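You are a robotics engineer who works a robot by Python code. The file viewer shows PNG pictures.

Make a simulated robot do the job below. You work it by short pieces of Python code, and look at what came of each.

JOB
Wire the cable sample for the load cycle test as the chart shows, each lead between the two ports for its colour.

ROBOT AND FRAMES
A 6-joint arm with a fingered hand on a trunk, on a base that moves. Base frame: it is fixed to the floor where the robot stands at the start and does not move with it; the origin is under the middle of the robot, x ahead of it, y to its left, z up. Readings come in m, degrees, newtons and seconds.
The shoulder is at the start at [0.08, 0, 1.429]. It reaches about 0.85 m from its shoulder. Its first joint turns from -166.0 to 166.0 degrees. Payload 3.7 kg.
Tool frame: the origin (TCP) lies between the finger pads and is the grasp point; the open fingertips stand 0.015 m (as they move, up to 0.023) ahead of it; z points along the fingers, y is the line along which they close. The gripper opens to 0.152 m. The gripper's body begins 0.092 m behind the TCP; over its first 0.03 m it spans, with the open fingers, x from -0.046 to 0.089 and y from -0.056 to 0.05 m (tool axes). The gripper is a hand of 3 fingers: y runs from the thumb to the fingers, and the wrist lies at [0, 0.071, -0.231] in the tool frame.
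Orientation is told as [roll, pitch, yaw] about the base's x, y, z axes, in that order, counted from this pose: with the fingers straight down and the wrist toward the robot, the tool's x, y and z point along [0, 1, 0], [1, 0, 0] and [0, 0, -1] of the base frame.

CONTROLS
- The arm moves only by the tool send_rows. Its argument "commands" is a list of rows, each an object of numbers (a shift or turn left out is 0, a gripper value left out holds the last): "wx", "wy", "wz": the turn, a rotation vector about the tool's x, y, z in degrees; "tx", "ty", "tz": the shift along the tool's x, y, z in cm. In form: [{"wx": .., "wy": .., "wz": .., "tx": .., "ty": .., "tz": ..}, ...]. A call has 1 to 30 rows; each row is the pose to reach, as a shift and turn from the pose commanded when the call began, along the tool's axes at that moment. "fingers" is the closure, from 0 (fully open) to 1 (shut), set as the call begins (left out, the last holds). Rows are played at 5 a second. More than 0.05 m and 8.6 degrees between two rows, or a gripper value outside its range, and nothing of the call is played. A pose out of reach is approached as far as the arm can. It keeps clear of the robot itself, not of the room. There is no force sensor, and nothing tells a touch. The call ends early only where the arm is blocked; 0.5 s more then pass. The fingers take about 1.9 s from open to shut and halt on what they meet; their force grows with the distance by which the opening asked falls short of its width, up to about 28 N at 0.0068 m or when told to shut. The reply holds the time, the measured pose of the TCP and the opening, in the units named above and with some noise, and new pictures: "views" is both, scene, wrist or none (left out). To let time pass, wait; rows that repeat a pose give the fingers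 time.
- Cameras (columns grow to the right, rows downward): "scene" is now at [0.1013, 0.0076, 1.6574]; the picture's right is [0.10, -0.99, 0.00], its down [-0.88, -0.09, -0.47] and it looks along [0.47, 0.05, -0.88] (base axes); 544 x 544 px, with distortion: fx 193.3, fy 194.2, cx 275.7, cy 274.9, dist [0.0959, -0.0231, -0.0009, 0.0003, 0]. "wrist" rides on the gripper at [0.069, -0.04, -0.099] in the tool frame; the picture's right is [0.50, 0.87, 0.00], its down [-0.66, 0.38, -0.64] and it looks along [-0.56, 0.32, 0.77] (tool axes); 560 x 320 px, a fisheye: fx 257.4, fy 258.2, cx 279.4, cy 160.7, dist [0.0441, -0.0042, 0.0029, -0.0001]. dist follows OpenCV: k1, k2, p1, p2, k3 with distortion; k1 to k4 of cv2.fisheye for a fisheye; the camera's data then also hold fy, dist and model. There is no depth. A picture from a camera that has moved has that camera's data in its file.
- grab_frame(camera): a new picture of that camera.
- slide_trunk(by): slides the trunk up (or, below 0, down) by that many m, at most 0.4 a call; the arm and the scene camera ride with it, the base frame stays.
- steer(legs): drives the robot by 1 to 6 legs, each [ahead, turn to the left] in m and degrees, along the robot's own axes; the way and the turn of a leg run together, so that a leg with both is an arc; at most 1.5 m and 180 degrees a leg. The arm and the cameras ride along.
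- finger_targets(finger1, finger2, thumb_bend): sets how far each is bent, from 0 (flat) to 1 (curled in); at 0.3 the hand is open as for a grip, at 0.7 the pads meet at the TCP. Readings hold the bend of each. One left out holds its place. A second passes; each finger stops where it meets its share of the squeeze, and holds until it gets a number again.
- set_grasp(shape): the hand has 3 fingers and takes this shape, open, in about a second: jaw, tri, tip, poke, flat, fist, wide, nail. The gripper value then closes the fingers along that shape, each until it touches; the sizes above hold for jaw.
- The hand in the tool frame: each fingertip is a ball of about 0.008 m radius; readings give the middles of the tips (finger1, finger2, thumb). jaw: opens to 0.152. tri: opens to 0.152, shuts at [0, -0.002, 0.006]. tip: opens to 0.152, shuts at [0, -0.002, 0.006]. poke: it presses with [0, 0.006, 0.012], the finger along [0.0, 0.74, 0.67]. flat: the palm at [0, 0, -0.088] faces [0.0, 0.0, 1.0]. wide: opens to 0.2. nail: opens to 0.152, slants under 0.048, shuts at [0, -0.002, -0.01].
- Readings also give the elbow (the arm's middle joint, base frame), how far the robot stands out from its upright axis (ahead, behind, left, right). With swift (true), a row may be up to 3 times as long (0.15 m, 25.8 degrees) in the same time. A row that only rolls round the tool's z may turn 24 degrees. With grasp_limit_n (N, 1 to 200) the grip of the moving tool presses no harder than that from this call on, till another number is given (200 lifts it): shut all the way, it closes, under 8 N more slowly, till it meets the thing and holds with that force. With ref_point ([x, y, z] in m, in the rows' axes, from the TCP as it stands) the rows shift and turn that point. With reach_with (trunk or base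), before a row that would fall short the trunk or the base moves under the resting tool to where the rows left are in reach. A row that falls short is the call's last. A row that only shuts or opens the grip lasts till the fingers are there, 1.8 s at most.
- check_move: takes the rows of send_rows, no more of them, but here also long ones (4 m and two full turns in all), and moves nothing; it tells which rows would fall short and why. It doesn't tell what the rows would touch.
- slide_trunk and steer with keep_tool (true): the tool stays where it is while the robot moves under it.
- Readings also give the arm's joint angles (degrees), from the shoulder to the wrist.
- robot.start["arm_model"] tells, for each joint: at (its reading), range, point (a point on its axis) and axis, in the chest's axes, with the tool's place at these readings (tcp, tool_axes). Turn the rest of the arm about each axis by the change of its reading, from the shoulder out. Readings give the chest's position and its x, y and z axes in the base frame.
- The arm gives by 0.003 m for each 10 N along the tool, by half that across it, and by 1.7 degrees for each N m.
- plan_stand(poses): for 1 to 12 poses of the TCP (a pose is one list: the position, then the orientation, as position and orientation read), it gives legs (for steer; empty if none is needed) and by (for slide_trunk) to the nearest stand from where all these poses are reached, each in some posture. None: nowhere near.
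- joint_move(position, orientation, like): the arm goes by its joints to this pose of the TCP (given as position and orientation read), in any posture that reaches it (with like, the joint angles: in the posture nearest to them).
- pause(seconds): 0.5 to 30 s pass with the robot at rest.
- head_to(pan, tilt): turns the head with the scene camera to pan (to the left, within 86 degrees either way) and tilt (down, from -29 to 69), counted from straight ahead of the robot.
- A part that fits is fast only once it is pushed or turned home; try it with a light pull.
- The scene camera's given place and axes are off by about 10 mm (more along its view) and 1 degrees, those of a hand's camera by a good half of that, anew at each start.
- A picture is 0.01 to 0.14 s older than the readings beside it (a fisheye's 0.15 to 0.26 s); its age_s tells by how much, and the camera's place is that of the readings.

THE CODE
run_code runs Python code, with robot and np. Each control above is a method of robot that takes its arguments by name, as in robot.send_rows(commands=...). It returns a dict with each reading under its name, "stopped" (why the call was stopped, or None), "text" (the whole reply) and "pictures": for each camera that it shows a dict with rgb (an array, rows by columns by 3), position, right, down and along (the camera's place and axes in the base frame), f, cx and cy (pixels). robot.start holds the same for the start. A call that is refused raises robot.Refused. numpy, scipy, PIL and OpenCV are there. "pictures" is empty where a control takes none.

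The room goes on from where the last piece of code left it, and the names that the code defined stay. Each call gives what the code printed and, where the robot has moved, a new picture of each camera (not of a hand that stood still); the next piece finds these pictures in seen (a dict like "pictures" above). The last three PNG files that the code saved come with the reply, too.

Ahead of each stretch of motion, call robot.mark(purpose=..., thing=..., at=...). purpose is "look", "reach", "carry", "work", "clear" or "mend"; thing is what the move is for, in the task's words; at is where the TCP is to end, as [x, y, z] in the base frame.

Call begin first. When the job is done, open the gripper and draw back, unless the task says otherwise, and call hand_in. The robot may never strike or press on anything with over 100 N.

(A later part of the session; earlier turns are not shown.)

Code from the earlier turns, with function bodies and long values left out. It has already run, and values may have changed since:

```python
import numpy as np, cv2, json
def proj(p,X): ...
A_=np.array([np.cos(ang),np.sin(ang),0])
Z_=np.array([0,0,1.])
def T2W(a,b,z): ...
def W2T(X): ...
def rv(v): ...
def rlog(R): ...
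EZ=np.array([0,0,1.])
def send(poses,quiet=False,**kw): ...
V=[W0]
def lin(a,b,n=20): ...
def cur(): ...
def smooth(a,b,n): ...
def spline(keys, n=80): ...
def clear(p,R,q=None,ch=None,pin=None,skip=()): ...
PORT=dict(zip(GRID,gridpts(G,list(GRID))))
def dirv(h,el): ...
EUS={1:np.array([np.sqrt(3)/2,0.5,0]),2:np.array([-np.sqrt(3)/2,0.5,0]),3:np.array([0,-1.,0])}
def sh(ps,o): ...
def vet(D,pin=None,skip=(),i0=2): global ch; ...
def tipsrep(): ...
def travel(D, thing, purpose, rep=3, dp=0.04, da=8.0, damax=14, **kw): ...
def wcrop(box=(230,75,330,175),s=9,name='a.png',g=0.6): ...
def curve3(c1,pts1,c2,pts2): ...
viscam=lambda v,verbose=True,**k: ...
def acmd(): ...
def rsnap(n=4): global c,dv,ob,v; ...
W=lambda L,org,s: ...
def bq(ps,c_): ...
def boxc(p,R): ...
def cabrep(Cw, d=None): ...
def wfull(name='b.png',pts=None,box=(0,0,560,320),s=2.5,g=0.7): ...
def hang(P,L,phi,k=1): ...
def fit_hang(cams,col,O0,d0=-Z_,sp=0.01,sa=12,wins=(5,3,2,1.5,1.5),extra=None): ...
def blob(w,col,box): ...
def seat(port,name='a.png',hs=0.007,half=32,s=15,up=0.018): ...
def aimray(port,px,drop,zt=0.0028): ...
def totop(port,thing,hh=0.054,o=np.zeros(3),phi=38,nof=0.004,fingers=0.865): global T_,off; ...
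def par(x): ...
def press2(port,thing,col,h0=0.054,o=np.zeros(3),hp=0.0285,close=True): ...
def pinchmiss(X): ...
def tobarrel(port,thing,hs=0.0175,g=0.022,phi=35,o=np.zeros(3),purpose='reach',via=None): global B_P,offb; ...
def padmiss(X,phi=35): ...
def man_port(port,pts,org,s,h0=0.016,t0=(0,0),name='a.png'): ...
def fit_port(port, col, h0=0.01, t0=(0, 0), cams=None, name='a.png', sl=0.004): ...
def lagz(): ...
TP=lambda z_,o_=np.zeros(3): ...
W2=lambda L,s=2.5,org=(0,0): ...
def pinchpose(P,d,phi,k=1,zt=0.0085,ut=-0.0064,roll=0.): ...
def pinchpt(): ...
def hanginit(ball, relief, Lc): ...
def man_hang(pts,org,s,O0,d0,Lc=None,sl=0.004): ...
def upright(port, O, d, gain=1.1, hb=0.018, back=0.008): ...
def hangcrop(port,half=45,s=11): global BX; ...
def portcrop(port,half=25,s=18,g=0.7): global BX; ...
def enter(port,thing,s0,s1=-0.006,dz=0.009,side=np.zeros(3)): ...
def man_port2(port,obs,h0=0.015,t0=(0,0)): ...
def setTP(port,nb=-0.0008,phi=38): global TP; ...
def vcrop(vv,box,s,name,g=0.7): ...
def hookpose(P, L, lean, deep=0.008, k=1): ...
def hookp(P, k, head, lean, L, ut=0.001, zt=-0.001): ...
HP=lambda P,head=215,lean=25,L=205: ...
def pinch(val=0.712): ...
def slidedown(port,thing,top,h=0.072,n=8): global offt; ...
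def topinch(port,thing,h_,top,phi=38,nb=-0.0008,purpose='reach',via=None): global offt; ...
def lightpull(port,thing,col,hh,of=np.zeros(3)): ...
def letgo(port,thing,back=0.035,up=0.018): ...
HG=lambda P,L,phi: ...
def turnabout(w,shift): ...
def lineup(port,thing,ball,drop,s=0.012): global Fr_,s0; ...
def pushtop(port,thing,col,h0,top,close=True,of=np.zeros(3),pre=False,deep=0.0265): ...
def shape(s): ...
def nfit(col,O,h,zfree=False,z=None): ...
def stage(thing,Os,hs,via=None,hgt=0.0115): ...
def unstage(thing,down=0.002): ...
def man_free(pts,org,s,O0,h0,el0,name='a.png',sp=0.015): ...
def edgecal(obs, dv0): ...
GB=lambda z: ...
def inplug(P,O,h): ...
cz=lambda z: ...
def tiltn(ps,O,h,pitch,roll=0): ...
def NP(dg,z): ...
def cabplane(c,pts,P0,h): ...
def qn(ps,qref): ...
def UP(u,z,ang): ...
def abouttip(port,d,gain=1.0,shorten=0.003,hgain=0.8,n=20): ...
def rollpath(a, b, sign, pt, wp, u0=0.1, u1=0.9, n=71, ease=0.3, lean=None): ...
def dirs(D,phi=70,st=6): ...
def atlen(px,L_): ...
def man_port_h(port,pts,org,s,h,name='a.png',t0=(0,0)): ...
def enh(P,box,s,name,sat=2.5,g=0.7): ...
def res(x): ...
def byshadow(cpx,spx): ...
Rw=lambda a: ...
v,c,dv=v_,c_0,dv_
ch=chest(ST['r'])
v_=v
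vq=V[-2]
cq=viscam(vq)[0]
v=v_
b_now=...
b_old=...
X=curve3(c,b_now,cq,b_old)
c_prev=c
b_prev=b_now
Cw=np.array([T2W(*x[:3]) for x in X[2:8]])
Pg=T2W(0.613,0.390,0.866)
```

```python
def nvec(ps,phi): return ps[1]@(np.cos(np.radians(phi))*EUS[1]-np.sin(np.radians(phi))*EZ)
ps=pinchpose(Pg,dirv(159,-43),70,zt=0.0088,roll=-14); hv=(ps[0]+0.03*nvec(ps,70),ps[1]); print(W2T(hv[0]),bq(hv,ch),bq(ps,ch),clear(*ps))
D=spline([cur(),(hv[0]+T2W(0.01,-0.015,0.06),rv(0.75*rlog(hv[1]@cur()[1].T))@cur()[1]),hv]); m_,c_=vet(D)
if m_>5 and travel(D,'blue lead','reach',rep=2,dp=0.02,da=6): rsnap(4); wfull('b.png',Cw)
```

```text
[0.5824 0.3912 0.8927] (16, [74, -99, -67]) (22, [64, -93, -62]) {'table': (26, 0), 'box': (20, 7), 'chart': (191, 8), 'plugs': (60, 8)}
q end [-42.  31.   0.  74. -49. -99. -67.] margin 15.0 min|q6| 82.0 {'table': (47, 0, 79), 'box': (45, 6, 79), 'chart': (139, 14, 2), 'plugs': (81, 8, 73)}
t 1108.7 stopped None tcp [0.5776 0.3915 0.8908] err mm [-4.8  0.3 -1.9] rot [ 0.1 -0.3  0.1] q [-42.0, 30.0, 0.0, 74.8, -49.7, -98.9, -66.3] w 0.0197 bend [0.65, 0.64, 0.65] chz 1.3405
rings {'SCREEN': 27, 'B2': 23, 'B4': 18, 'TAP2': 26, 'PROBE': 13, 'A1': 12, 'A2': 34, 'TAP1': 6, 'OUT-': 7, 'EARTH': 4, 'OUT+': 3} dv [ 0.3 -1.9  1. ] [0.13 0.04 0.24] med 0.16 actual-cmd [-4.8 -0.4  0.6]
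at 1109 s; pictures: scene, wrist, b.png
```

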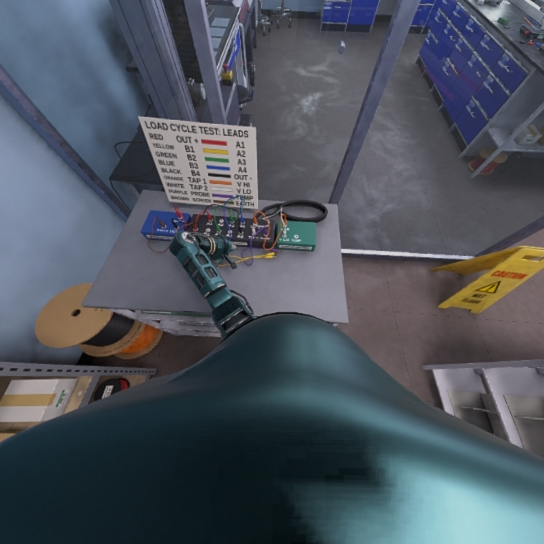

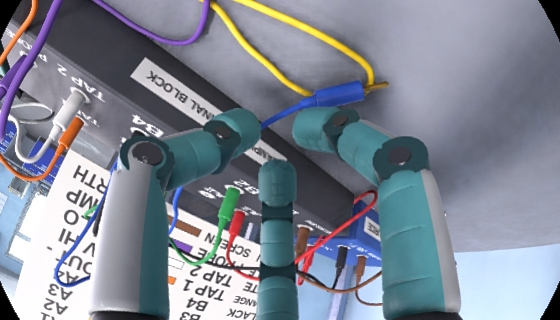

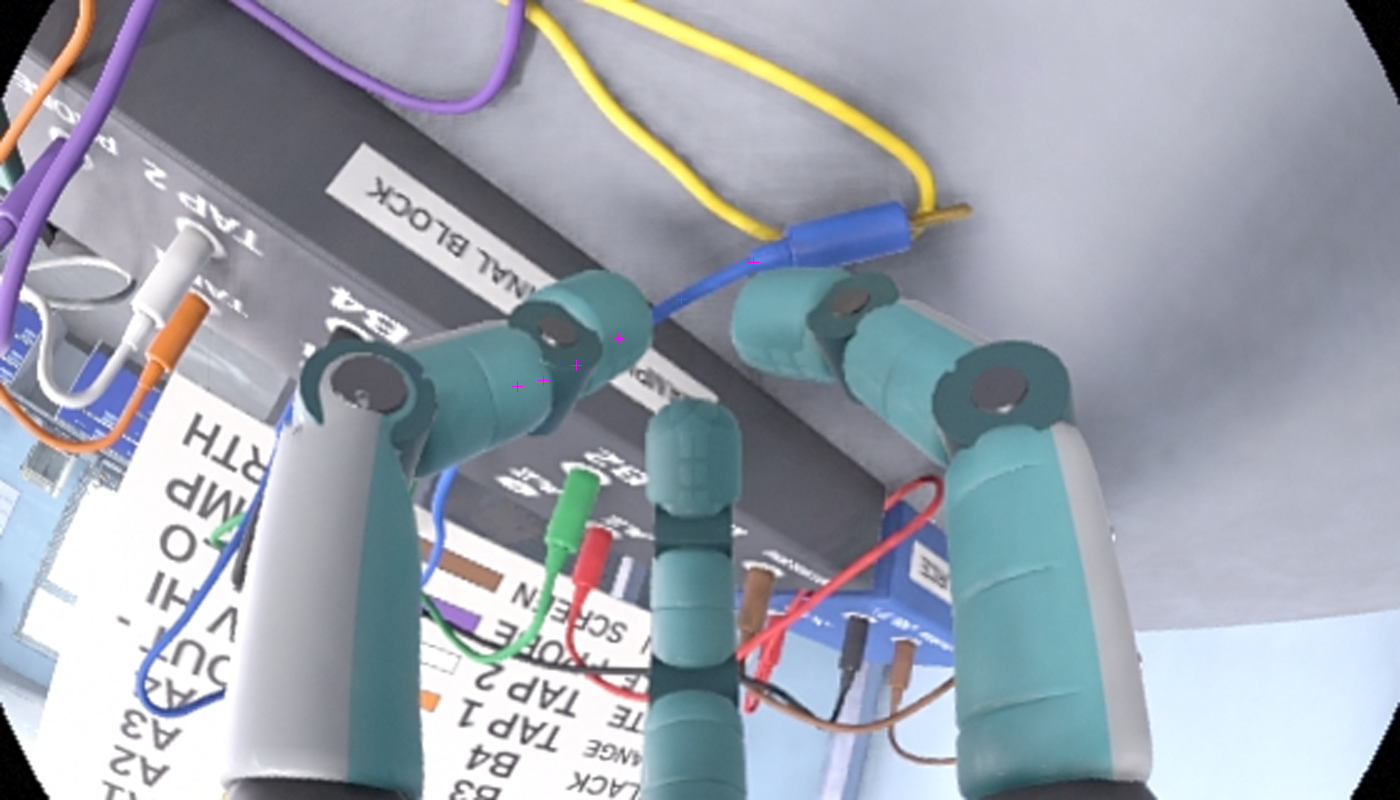

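```python
print(curve3(c,W2([(750,263),(715,281),(685,298),(657,315)]),c_prev,b_prev).round(4))
off=acmd(); off[2]+=0.0008
Pg=T2W(0.6135,0.3897,0.8664); tg=sh(pinchpose(Pg,dirv(157,-43),64,zt=0.008,roll=-15),off); D=lin(cur(),tg,12); m_,c_=vet(D)
if m_>5:
    robot.mark(purpose='reach',thing='blue lead',at=tg[0].tolist()); send(smooth(cur(),tg,6)+[tg]*2); rsnap(4); wfull('b.png',Cw); wcrop((225,100,325,200),10,'a.png'); cabrep(Cw)
```

```text
[[0.5805 0.3966 0.8515 0.013 ]
 [0.594  0.3979 0.8506 0.052 ]
 [0.603  0.3968 0.8535 0.0195]
 [0.5693 0.3719 0.8887 0.0355]]
q end [-37.  37.   0.  59. -44. -93. -65.] margin 16.3 min|q6| 93.0 {'table': (27, 0, 11), 'box': (13, 7, 11), 'chart': (183, 8, 11), 'plugs': (52, 10, 11)}
t 1110.4 stopped None tcp [0.6052 0.3913 0.8692] err mm [-4.5  0.4 -1.3] rot [ 0.2 -0.   0.4] q [-37.7, 36.7, 0.0, 60.5, -43.7, -93.5, -65.4] w 0.0197 bend [0.65, 0.64, 0.65] chz 1.3405
rings {'SCREEN': 27, 'B2': 26, 'B3': 21, 'B4': 9, 'TAP2': 27, 'A1': 8, 'A2': 33, 'A3': 12, 'A4': 10, 'TAP1': 11} dv [ 1.1 -1.9  0.7] [ 0.19 -0.01  0.04] med 0.15 actual-cmd [-3.6  0.1  0.9]
cable from pair middle: side -0.1 above 1.3 | tip heights over table [40.4 50.4 45.3] dist [np.float64(11.5), np.float64(16.3), np.float64(16.1)]
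at 1110 s; pictures: scene, wrist, b.png, a.png
```

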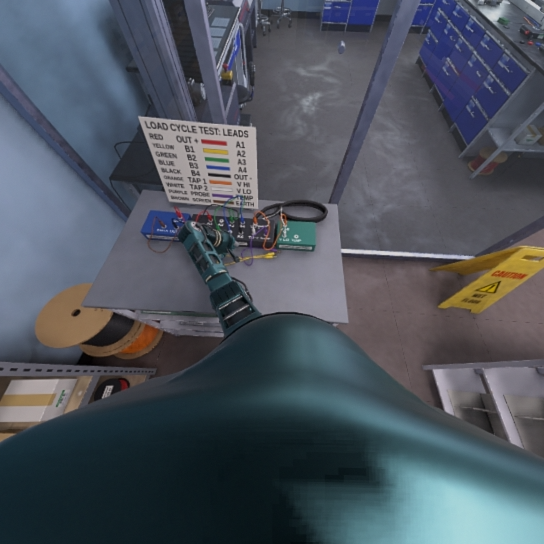

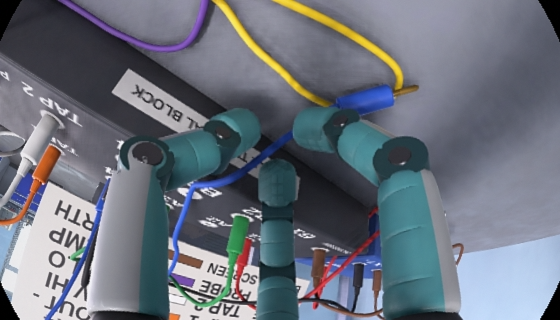

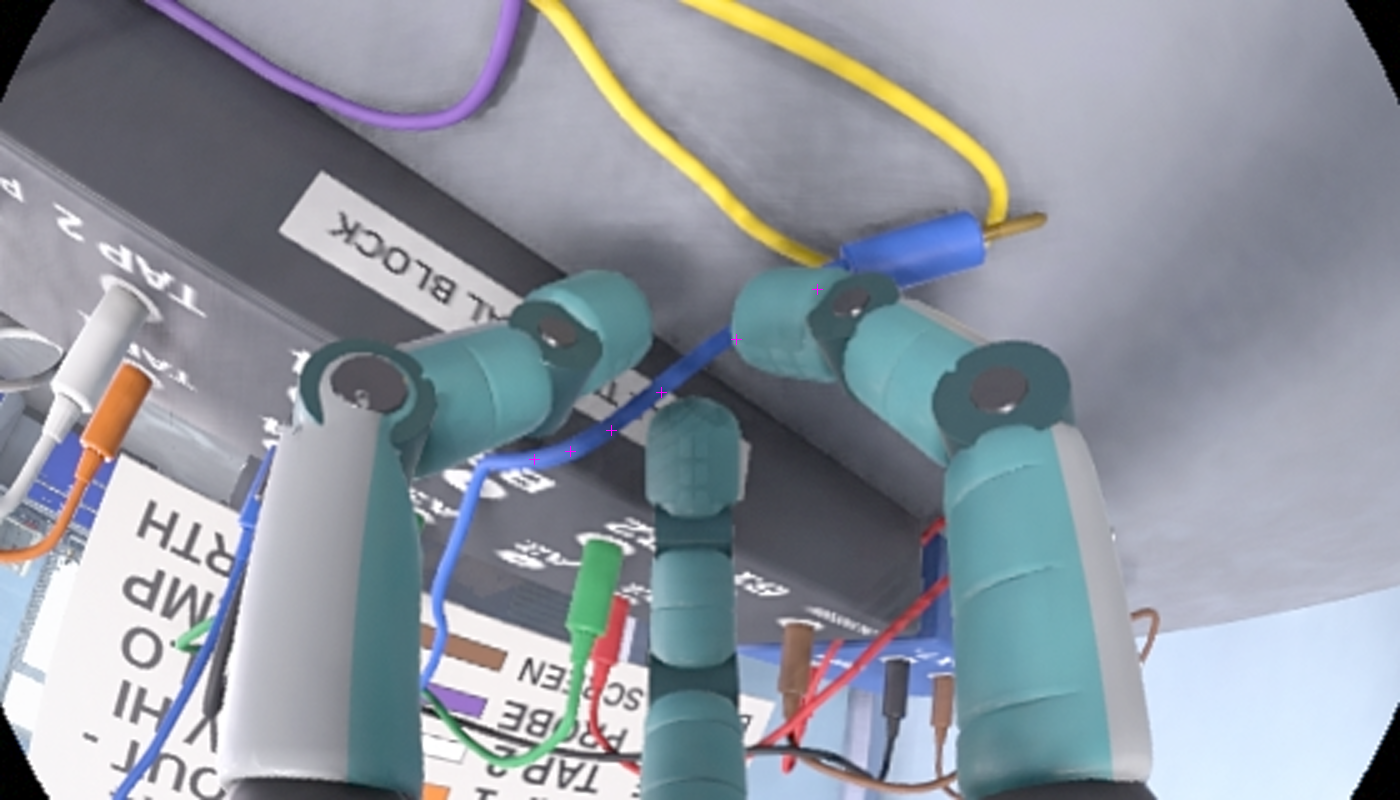

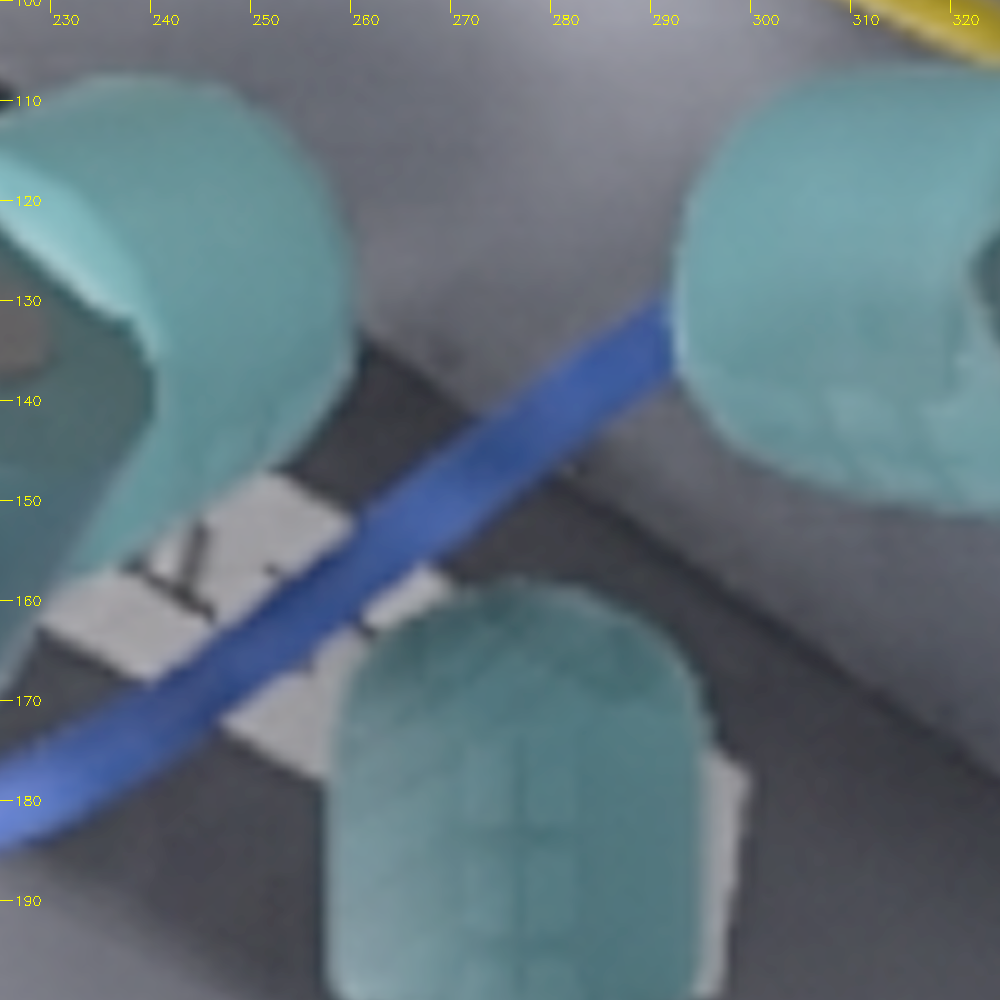

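```python
e_,ab_,n_=cabrep(Cw); t2=(cur()[0]-0.0012*n_,cur()[1]); send([t2]*3,quiet=True)
pinch(); rsnap(3); wcrop((225,100,325,200),10,'a.png')
```

```text
cable from pair middle: side -0.1 above 1.3 | tip heights over table [40.4 50.4 45.3] dist [np.float64(11.5), np.float64(16.3), np.float64(16.1)]
t 1112.0 stopped None tcp [0.6062 0.3919 0.8679] err mm [-4.3  1.  -1.7] rot [ 0.1 -0.3  0.3] q [-37.7, 36.9, 0.0, 59.9, -43.7, -93.2, -65.1] w 0.0094 bend [0.64, 0.68, 0.69] chz 1.3405
tips r,z [(0.0185, 0.0061), (0.0108, 0.0067), (0.0094, 0.0064)]
tips [[16.1, 9.1, 6.1], [-9.5, 5.2, 6.7], [0.0, -9.4, 6.4]] gap 17.4
rings {'SCREEN': 26, 'B2': 25, 'B3': 10, 'B4': 21, 'TAP2': 25, 'A1': 6, 'A2': 36, 'A4': 10, 'TAP1': 14} dv [ 0.3 -0.3  0.6] [ 0.14 -0.02  0.02] med 0.15 actual-cmd [-3.4  0.5  1.2]
at 1112 s; pictures: scene, wrist, a.png
```

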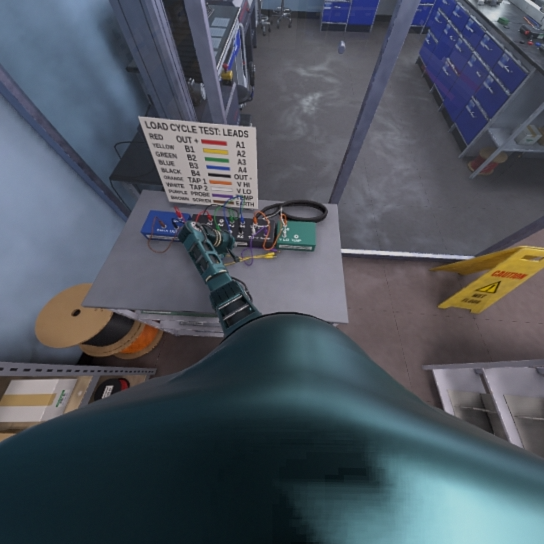

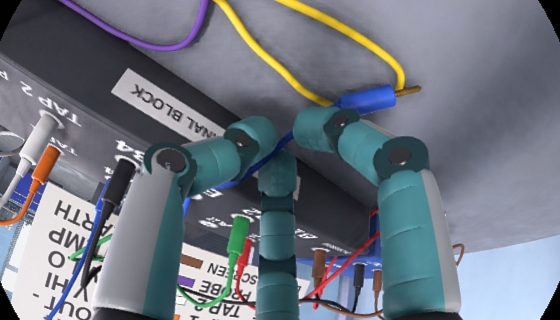

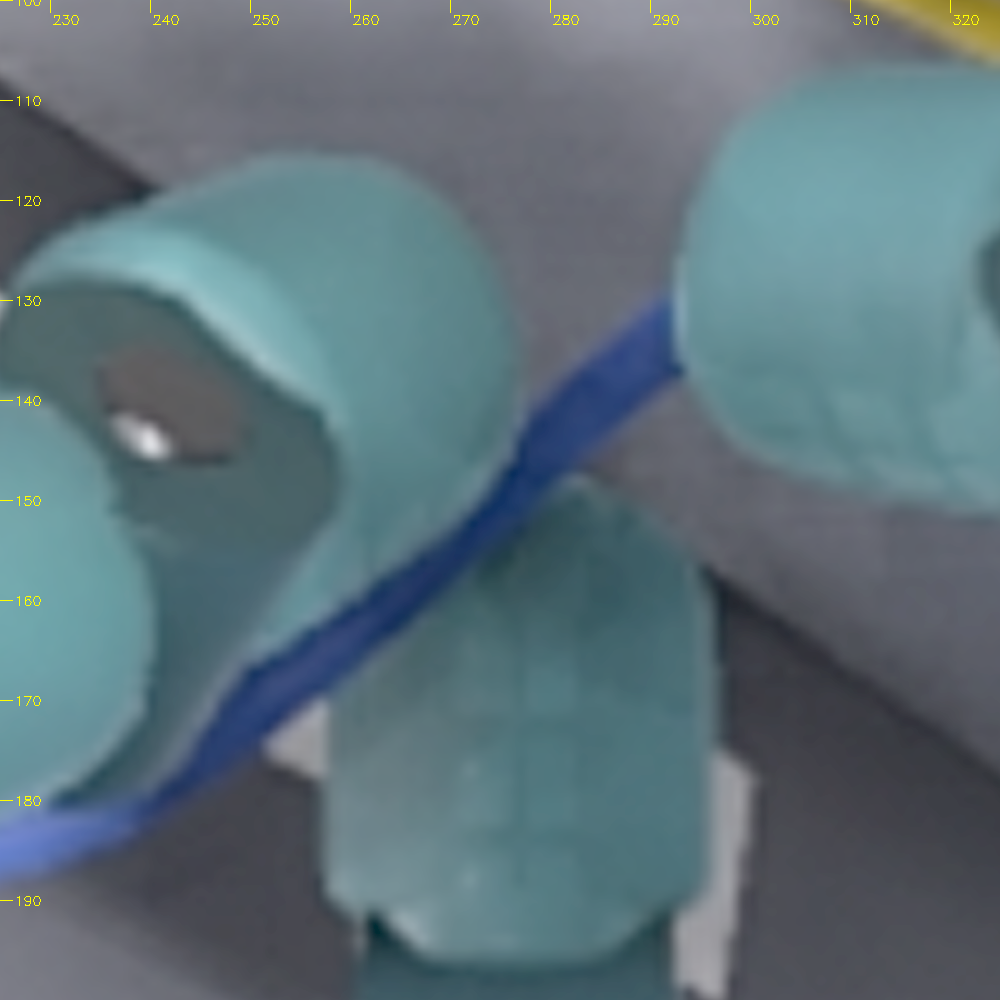

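```python
LL=188; p0,R0_=cur(); hg=sh(hang(PORT['B3']+0.132*Z_-0.012*A_,LL,54),T2W(-0.004,0,0))
mid=rv(0.2*rlog(hg[1]@R0_.T))@R0_; mid2=rv(0.7*rlog(hg[1]@R0_.T))@R0_
D=spline([cur(),(p0+T2W(-0.008,0,0.05),mid),(p0+T2W(0.005,-0.002,0.115),mid2),hg],80); m_,c_=vet(D)
if m_>5 and travel(D,'blue lead to B3','carry',rep=5,dp=0.014,da=4): tipsrep(); rsnap(4); wfull('b.png'); hangcrop('B3')
```

```text
q end [-39.  30.   0.  80. -70. -71. -70.] margin 18.0 min|q6| 71.0 {'table': (30, 0, 2), 'box': (14, 7, 2), 'chart': (116, 12, 79), 'plugs': (53, 9, 2)}
t 1116.3 stopped None tcp [0.6781 0.3883 1.0061] err mm [-6.   1.4 -3. ] rot [-0.  -0.3  0.4] q [-39.3, 28.6, 0.0, 81.2, -70.4, -70.8, -69.8] w 0.0094 bend [0.64, 0.69, 0.7] chz 1.3405
tips [[16.1, 9.1, 6.1], [-9.5, 5.2, 6.7], [0.0, -9.4, 6.4]] gap 17.4
rings {'B1': 36, 'B2': 25, 'B3': 36, 'A1': 23, 'A3': 26} dv [-1.7  0.7 -1. ] [ 0.24 -0.01  0.28] med 0.1 actual-cmd [-5.8 -0.3 -1.3]
(np.int64(325), 0)
at 1116 s; pictures: scene, wrist, b.png, a.png
```

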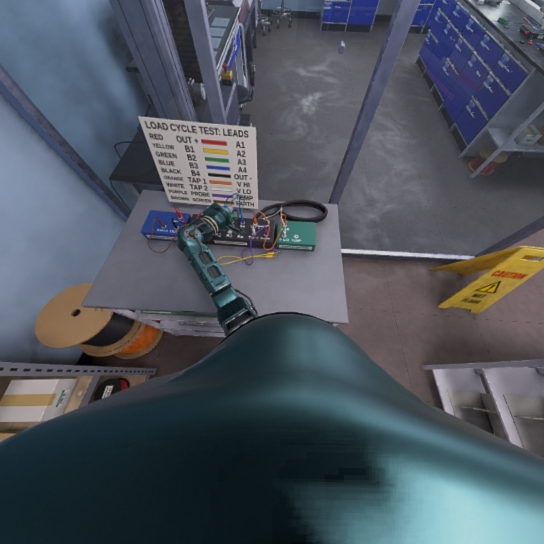

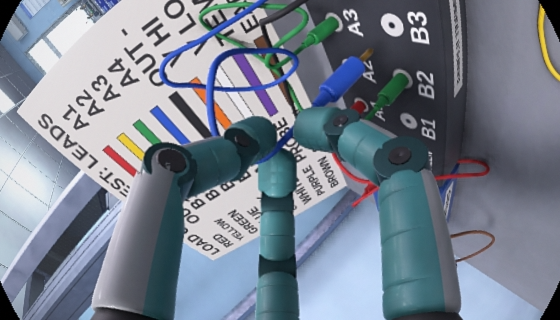

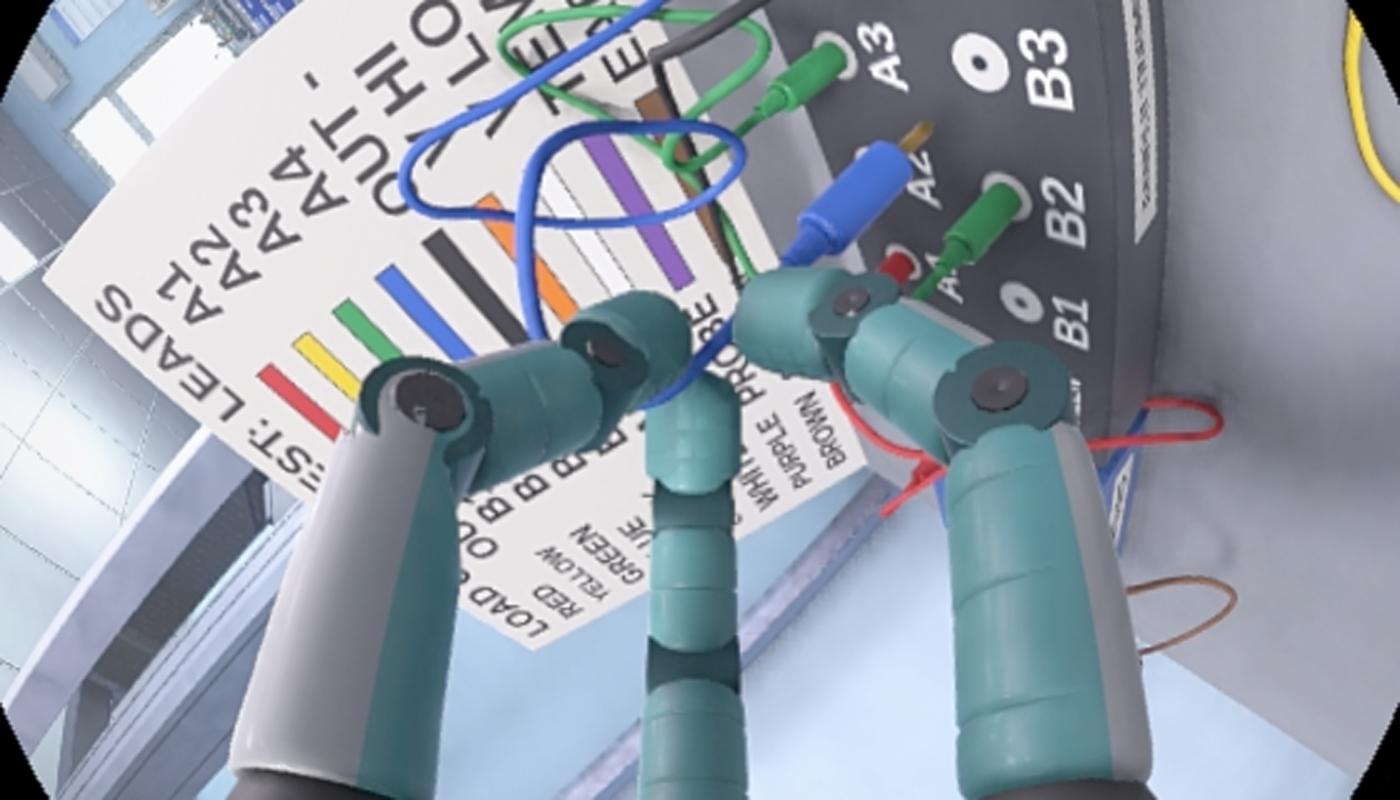

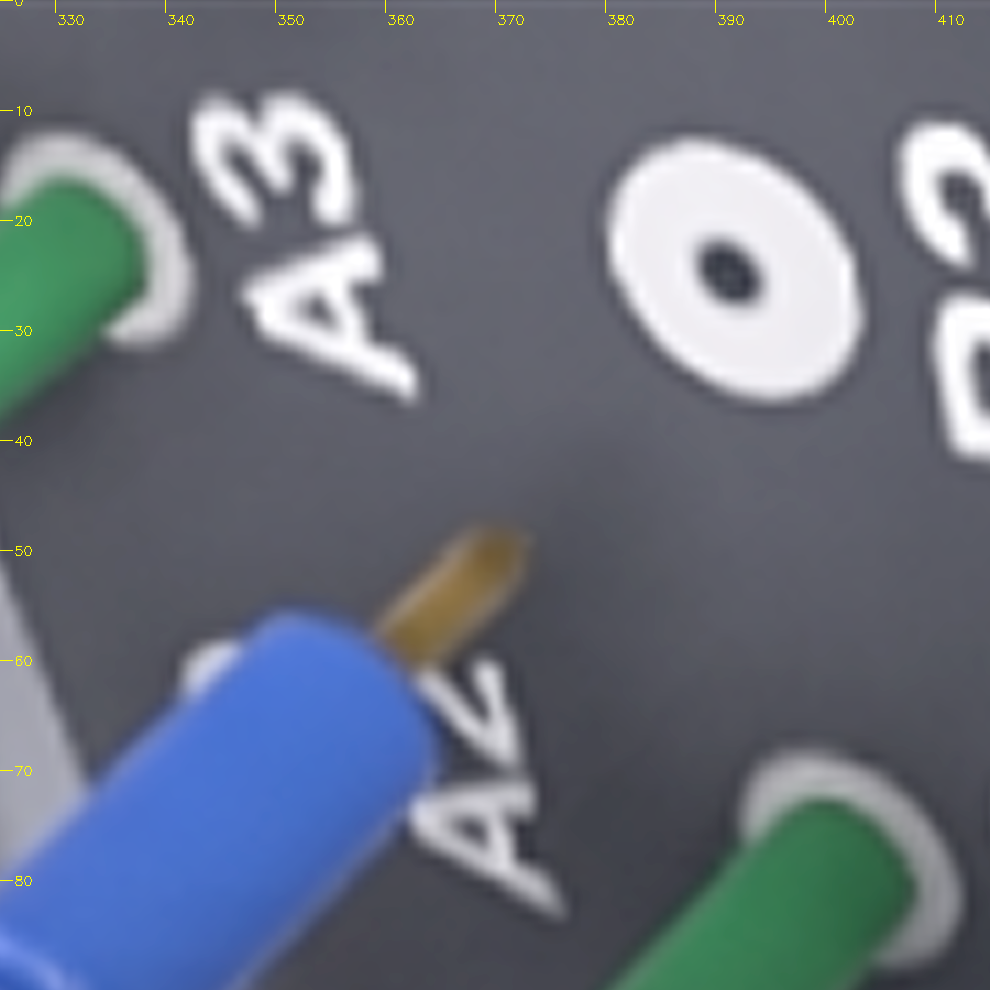

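```python
BX=(300,35); wcrop((300,35,390,125),11,'b.png',0.7)
sh_=lambda L:[(x+275,y-385) for x,y in L]
pts={'side':sh_([(230,660),(120,770),(10,875),(410,810),(330,895),(245,985)]),'front':sh_([(275,613),(330,615),(400,665),(437,745)]),'pin':sh_([(385,615),(440,558),(440,660),(500,600)]),'apex':sh_([(490,523),(525,540)])}
O0=atlen((355,64),0.082); Bk=atlen((327,91),0.054); d0=(O0-Bk)/np.linalg.norm(O0-Bk)
pts['back']=[((x+0.5)/2.5*11-300*11,(y+0.5)/2.5*11-35*11) for x,y in [(798,222),(806,212),(825,220),(838,240),(836,252)]]
O,d=man_hang(pts,BX,11,O0,d0,0.082,0.004); ball=O+0.0162*d; print(W2T(ball-PORT['B3'])*1000,proj(c,ball),pinchpt()[2]-ball[2])
```

```text
manfit [-8.5 -1.   5.9  3.6  0.5] sd [0.9 0.2 0.8 1.1 1. ] rms 0.32
O [0.6883 0.3852 0.9313] from pinch [-0.0003 -0.0029 -0.0757] 0.0758 tilt [ 0.6 -2.2]
[-9.1985 -3.1134 42.0958] [[370.4364  50.044 ]] 0.09189703482860778
at 1116 s; pictures: b.png, a.png
```

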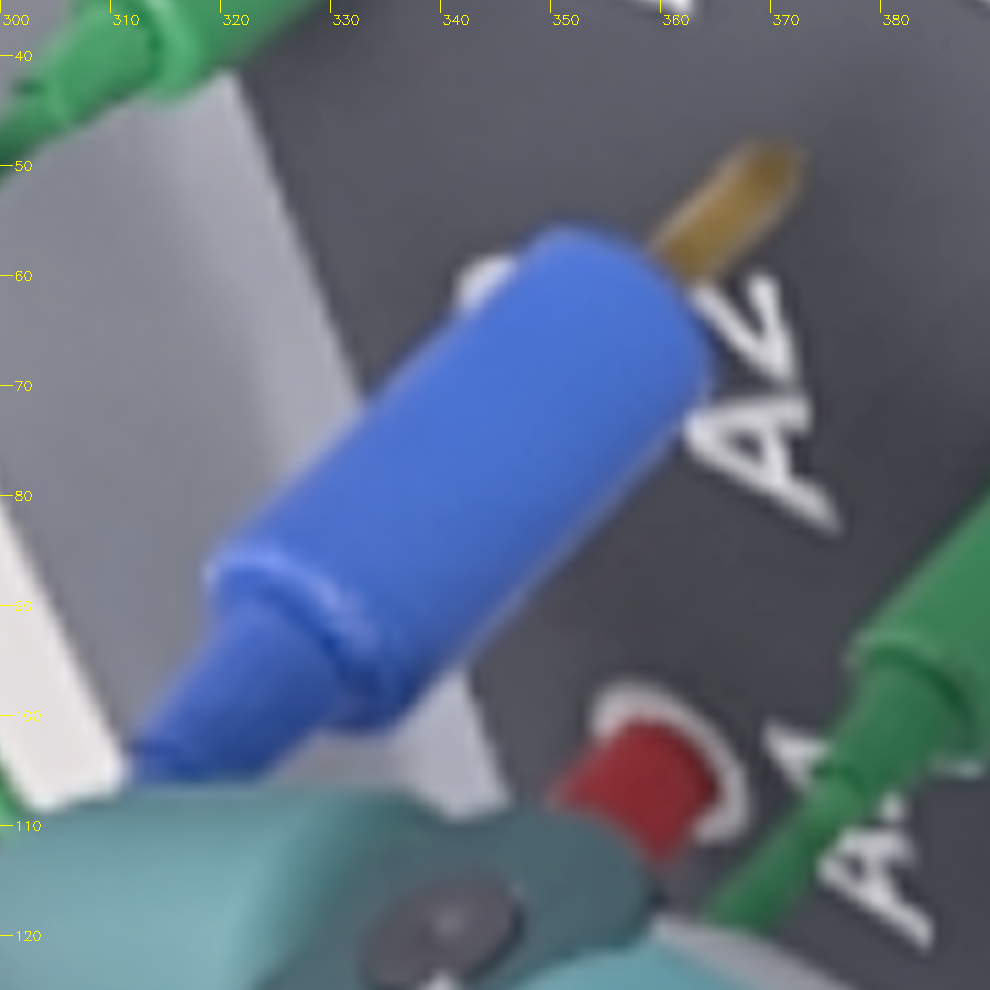

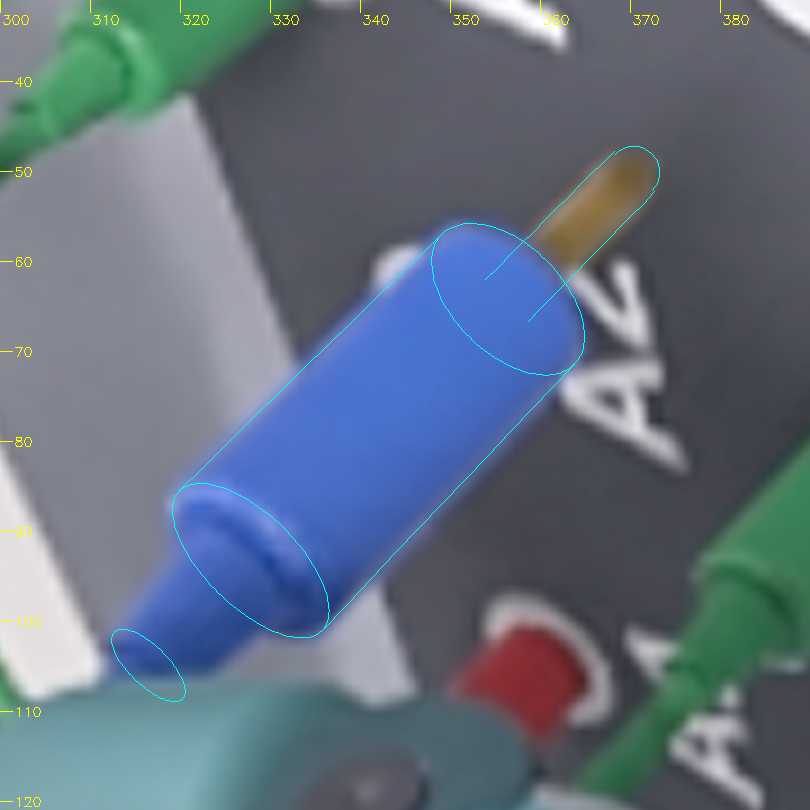

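```python
lineup('B3','blue lead',(370.3,50.1),0.091,s=0.008); tipsrep(); print(W2T(pinchpt()-PORT['B3'])*1000)
```

```text
ball rel port [-7.  -1.4 39.7] off the line [ -9.9 -12.5 -17.4] ray [ 0.58  0.47 -0.67] s0 29.3
t 1118.8 stopped None tcp [0.6827 0.3852 0.977 ] err mm [-3.8  0.7 -0.6] rot [-0.  -0.3  0.4] q [-38.9, 27.9, 0.0, 75.8, -72.4, -68.3, -63.8] w 0.0094 bend [0.64, 0.69, 0.7] chz 1.3405
rings {'B2': 27, 'B3': 34, 'A3': 27, 'OUT+': 27} dv [-0.7 -1.6  0.1] [0.29 0.02 0.2 ] med 0.11 actual-cmd [-5.4 -0.7 -0.7]
(342, 29) port px [373.6  48. ]
tips [[16.1, 9.1, 6.1], [-9.5, 5.2, 6.7], [0.0, -9.4, 6.4]] gap 17.4
[ -6.2293  -2.3263 103.1038]
at 1119 s; pictures: scene, wrist, a.png
```

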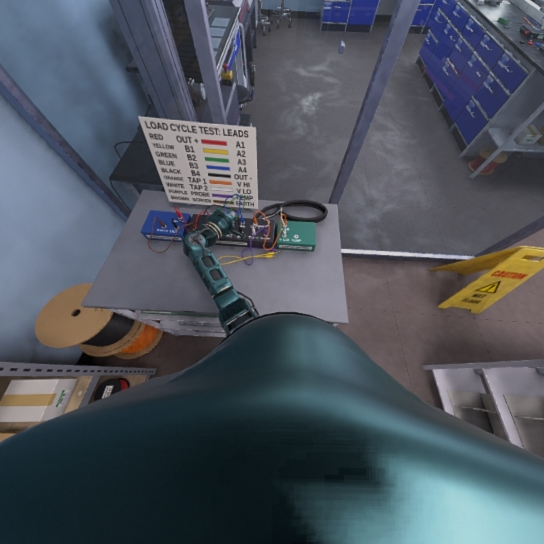

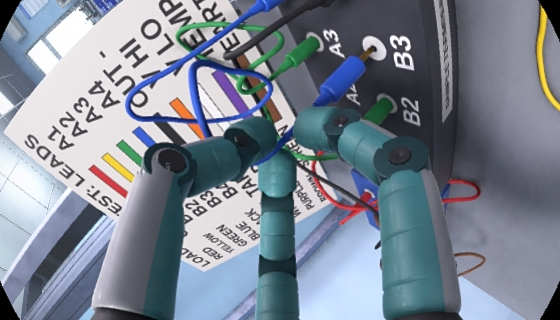

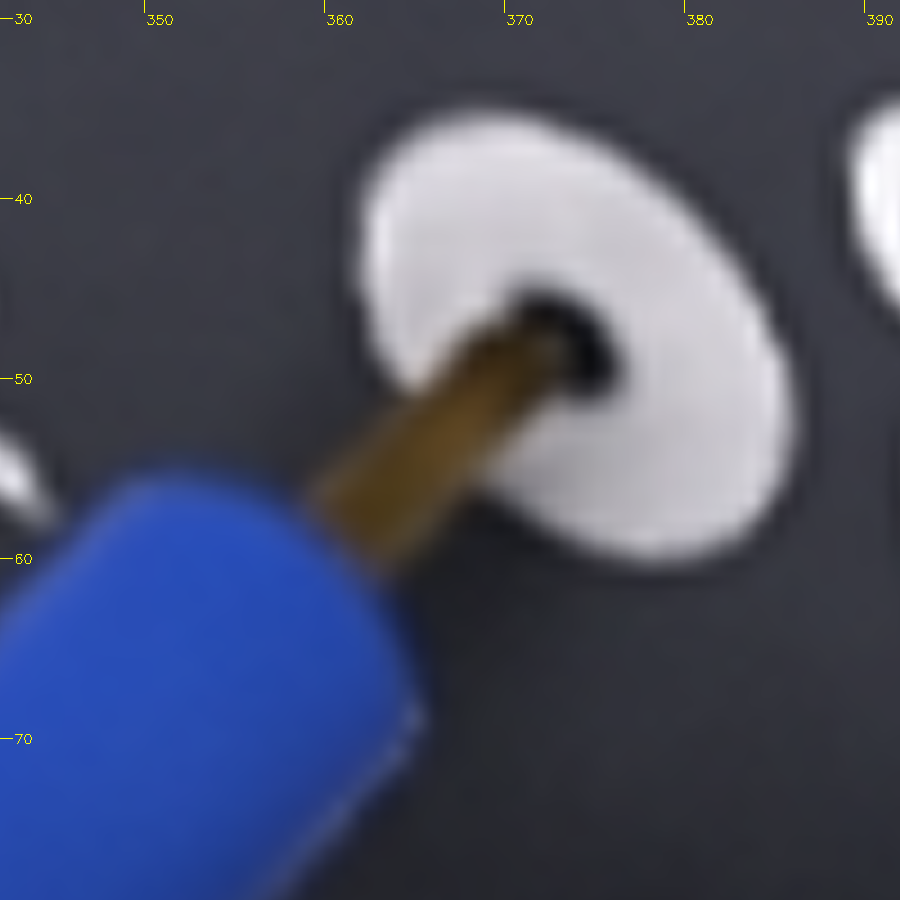

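```python
import time,inspect
rsnap(4); portcrop('B3',g=1.0); wfull('b.png')
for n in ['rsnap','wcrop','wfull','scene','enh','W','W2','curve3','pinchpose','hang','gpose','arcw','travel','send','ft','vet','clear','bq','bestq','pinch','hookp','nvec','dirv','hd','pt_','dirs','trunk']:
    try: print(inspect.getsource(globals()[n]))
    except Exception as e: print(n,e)
```

```text
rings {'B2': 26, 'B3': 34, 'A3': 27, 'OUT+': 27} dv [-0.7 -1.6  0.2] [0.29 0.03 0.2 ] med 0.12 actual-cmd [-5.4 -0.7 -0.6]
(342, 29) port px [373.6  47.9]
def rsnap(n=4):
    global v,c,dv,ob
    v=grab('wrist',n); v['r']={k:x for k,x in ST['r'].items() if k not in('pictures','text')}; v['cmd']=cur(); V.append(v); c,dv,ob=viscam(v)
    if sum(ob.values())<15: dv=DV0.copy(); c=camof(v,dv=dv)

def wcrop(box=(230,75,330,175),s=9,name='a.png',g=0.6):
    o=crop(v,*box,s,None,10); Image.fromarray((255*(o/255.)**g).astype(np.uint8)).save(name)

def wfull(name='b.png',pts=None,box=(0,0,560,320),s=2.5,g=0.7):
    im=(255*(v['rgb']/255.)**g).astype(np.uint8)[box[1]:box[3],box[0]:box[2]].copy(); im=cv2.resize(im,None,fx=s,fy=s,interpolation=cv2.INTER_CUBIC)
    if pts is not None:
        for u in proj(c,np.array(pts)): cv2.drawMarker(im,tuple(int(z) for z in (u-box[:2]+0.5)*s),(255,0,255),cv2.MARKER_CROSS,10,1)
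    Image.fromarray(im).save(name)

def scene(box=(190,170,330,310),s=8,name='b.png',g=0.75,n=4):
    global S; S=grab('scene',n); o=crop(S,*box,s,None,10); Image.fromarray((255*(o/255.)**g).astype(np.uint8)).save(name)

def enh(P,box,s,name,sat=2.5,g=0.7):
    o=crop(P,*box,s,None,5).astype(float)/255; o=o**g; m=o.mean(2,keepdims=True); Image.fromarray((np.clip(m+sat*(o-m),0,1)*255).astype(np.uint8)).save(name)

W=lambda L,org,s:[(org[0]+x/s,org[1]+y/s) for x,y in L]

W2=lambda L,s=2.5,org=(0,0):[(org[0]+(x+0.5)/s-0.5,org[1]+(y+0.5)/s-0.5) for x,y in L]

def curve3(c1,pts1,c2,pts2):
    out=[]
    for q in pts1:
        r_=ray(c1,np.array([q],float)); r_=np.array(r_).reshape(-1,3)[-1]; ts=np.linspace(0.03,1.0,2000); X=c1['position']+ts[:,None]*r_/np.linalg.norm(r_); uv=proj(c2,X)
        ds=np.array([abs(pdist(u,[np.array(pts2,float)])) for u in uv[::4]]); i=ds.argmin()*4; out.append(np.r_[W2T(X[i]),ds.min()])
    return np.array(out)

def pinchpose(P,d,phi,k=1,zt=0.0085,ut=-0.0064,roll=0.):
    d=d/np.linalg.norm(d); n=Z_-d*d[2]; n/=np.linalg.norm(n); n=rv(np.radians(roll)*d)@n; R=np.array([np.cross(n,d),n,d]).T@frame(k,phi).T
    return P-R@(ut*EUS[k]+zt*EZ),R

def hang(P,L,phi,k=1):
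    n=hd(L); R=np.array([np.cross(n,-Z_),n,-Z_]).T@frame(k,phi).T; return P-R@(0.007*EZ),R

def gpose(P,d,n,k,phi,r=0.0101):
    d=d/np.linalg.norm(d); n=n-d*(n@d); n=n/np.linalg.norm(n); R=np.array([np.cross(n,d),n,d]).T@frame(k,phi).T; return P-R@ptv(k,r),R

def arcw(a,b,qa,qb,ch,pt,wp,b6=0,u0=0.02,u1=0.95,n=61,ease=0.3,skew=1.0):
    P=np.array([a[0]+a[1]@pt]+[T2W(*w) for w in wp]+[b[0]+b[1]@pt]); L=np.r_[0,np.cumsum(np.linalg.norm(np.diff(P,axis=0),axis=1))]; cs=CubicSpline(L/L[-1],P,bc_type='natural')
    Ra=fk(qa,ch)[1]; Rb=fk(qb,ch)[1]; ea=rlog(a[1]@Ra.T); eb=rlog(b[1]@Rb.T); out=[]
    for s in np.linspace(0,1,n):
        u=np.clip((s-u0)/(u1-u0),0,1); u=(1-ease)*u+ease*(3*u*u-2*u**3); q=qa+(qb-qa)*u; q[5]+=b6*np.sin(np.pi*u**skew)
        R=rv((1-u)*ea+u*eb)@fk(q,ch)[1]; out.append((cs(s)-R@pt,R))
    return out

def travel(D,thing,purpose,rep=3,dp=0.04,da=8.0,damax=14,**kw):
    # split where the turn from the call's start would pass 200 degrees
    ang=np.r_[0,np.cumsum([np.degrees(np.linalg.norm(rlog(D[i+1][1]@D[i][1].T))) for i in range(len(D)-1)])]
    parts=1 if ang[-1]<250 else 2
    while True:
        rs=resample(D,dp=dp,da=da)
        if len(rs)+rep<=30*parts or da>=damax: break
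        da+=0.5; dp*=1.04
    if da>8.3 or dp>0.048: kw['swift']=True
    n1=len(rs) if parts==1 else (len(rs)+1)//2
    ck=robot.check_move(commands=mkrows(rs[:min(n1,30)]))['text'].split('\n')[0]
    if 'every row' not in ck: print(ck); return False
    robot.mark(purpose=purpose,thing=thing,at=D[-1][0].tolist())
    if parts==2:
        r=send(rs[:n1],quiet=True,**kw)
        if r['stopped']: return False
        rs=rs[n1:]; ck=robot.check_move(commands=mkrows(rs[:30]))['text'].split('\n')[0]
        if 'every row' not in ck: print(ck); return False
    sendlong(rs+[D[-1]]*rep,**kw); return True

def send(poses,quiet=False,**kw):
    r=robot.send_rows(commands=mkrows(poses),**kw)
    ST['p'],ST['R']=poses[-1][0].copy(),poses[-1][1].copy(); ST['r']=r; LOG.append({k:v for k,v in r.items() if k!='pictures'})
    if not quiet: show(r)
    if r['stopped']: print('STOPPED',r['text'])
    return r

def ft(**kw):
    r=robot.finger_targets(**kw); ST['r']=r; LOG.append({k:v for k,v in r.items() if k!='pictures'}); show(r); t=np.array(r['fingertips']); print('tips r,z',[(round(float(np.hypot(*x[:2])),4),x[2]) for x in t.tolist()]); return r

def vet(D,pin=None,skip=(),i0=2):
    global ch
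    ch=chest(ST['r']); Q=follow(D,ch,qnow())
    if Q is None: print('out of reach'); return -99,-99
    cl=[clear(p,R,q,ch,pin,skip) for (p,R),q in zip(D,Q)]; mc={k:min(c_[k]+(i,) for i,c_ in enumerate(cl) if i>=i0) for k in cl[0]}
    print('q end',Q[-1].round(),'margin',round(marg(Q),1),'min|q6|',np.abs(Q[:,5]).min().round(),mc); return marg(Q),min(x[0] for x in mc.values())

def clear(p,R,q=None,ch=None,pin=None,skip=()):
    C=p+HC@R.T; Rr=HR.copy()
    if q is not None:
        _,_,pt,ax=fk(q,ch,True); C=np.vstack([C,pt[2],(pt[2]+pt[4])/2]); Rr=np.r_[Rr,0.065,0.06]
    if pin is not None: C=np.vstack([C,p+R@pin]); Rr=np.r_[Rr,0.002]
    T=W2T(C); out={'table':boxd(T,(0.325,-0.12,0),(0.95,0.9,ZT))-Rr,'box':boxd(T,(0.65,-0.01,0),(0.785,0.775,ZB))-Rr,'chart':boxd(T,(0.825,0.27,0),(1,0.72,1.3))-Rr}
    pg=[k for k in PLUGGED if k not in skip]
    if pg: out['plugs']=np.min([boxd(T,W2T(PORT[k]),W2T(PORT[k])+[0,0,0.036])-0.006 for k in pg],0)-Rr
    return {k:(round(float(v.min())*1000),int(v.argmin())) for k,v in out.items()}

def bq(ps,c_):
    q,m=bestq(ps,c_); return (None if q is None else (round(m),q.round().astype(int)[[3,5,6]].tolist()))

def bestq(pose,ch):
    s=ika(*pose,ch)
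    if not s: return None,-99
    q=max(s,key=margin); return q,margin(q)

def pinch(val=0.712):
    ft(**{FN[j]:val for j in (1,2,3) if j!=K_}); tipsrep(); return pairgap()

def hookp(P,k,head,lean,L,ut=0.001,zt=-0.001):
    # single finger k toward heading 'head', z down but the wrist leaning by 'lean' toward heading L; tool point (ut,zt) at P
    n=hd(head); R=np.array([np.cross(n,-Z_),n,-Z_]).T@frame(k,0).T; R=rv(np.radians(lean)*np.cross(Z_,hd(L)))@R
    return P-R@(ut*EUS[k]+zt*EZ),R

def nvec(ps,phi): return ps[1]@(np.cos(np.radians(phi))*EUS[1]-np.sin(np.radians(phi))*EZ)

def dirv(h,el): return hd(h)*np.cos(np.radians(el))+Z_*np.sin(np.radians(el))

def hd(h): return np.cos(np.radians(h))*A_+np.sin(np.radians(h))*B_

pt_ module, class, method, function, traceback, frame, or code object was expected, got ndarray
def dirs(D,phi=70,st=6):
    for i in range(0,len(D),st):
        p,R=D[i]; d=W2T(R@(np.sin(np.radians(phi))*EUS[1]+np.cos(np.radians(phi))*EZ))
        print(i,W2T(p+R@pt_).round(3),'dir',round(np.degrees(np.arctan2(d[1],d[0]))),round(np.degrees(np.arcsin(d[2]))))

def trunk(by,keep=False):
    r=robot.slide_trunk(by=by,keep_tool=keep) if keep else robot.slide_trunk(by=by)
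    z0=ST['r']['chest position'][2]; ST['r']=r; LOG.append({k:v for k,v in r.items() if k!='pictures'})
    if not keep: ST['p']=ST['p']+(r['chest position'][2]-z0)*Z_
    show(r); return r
at 1119 s; pictures: a.png, b.png
```

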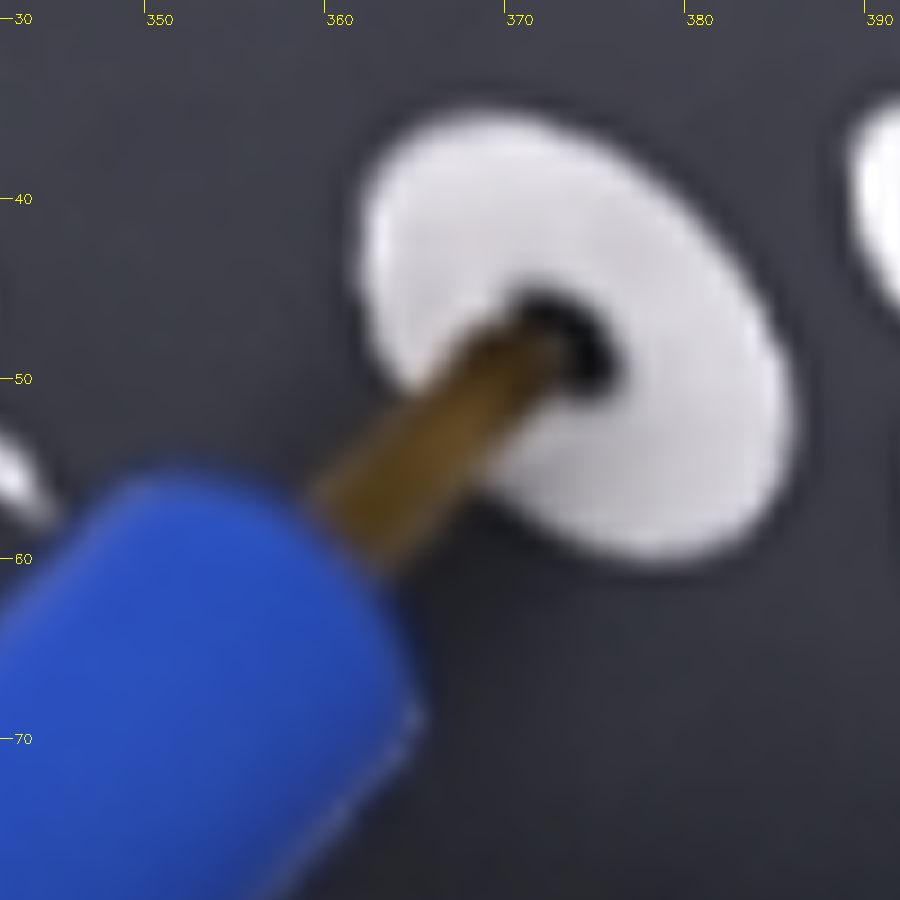

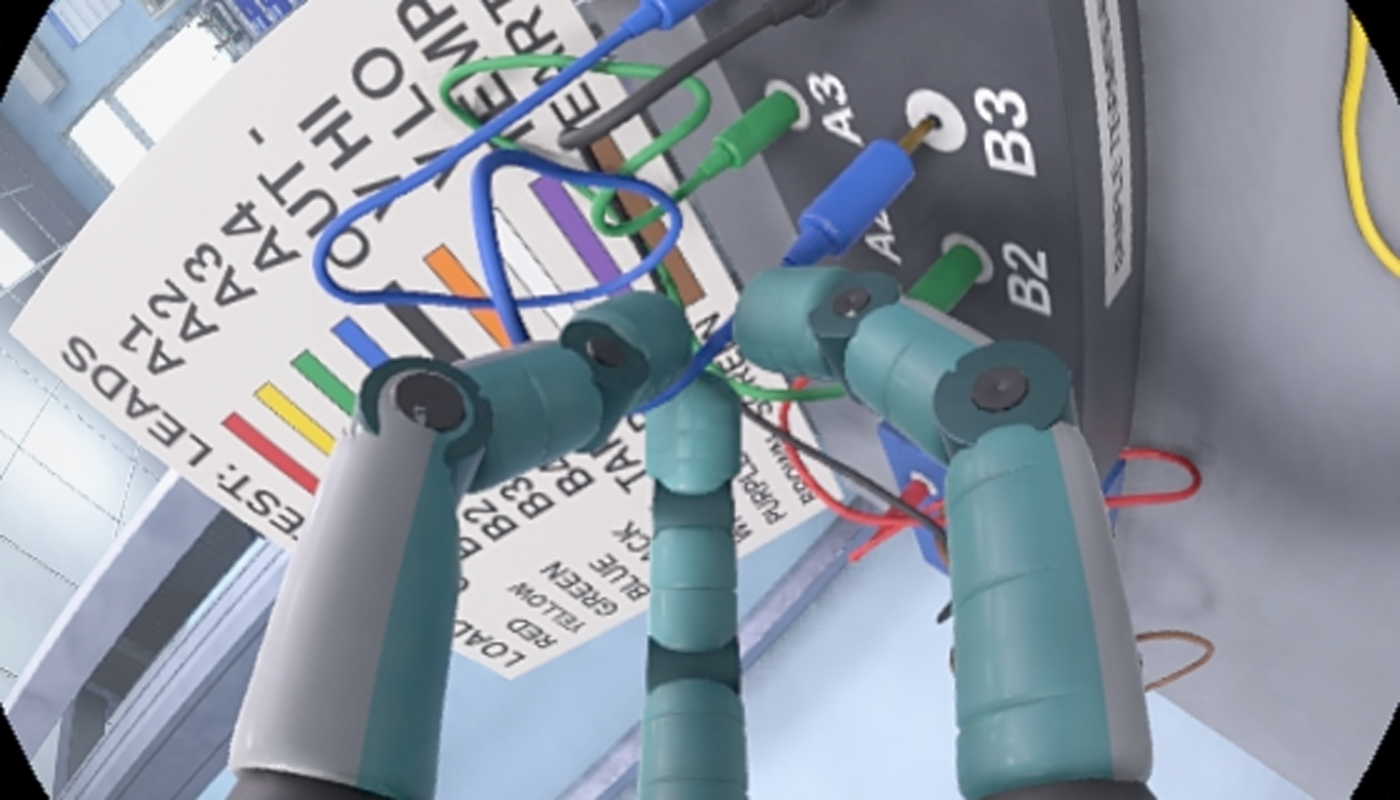

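```python
Fr_,s0=aimray('B3',(370.6,49.2),0.091)
enter('B3','blue lead',s0,s1=-0.006,dz=0.004)
```

```text
ball rel port [-4.7 -4.8  8.8] off the line [-0.5  0.5 -0. ] ray [ 0.57  0.47 -0.67] s0 9.0
t 1121.5 stopped None tcp [0.6884 0.3912 0.9623] err mm [-5.6 -0.5 -1.9] rot [ 0.  -0.4  0.3] q [-38.9, 29.8, 0.0, 69.6, -74.1, -67.2, -59.3] w 0.0094 bend [0.64, 0.69, 0.7] chz 1.3405
rings {'B2': 27, 'B3': 31, 'A2': 4, 'A3': 27, 'OUT+': 27} dv [-0.4 -1.3  0.1] [ 0.36 -0.07  0.13] med 0.17 actual-cmd [-4.8 -0.7  0.3]
(324, 16) port px [371.1  49.5]
at 1122 s; pictures: scene, wrist, a.png
```

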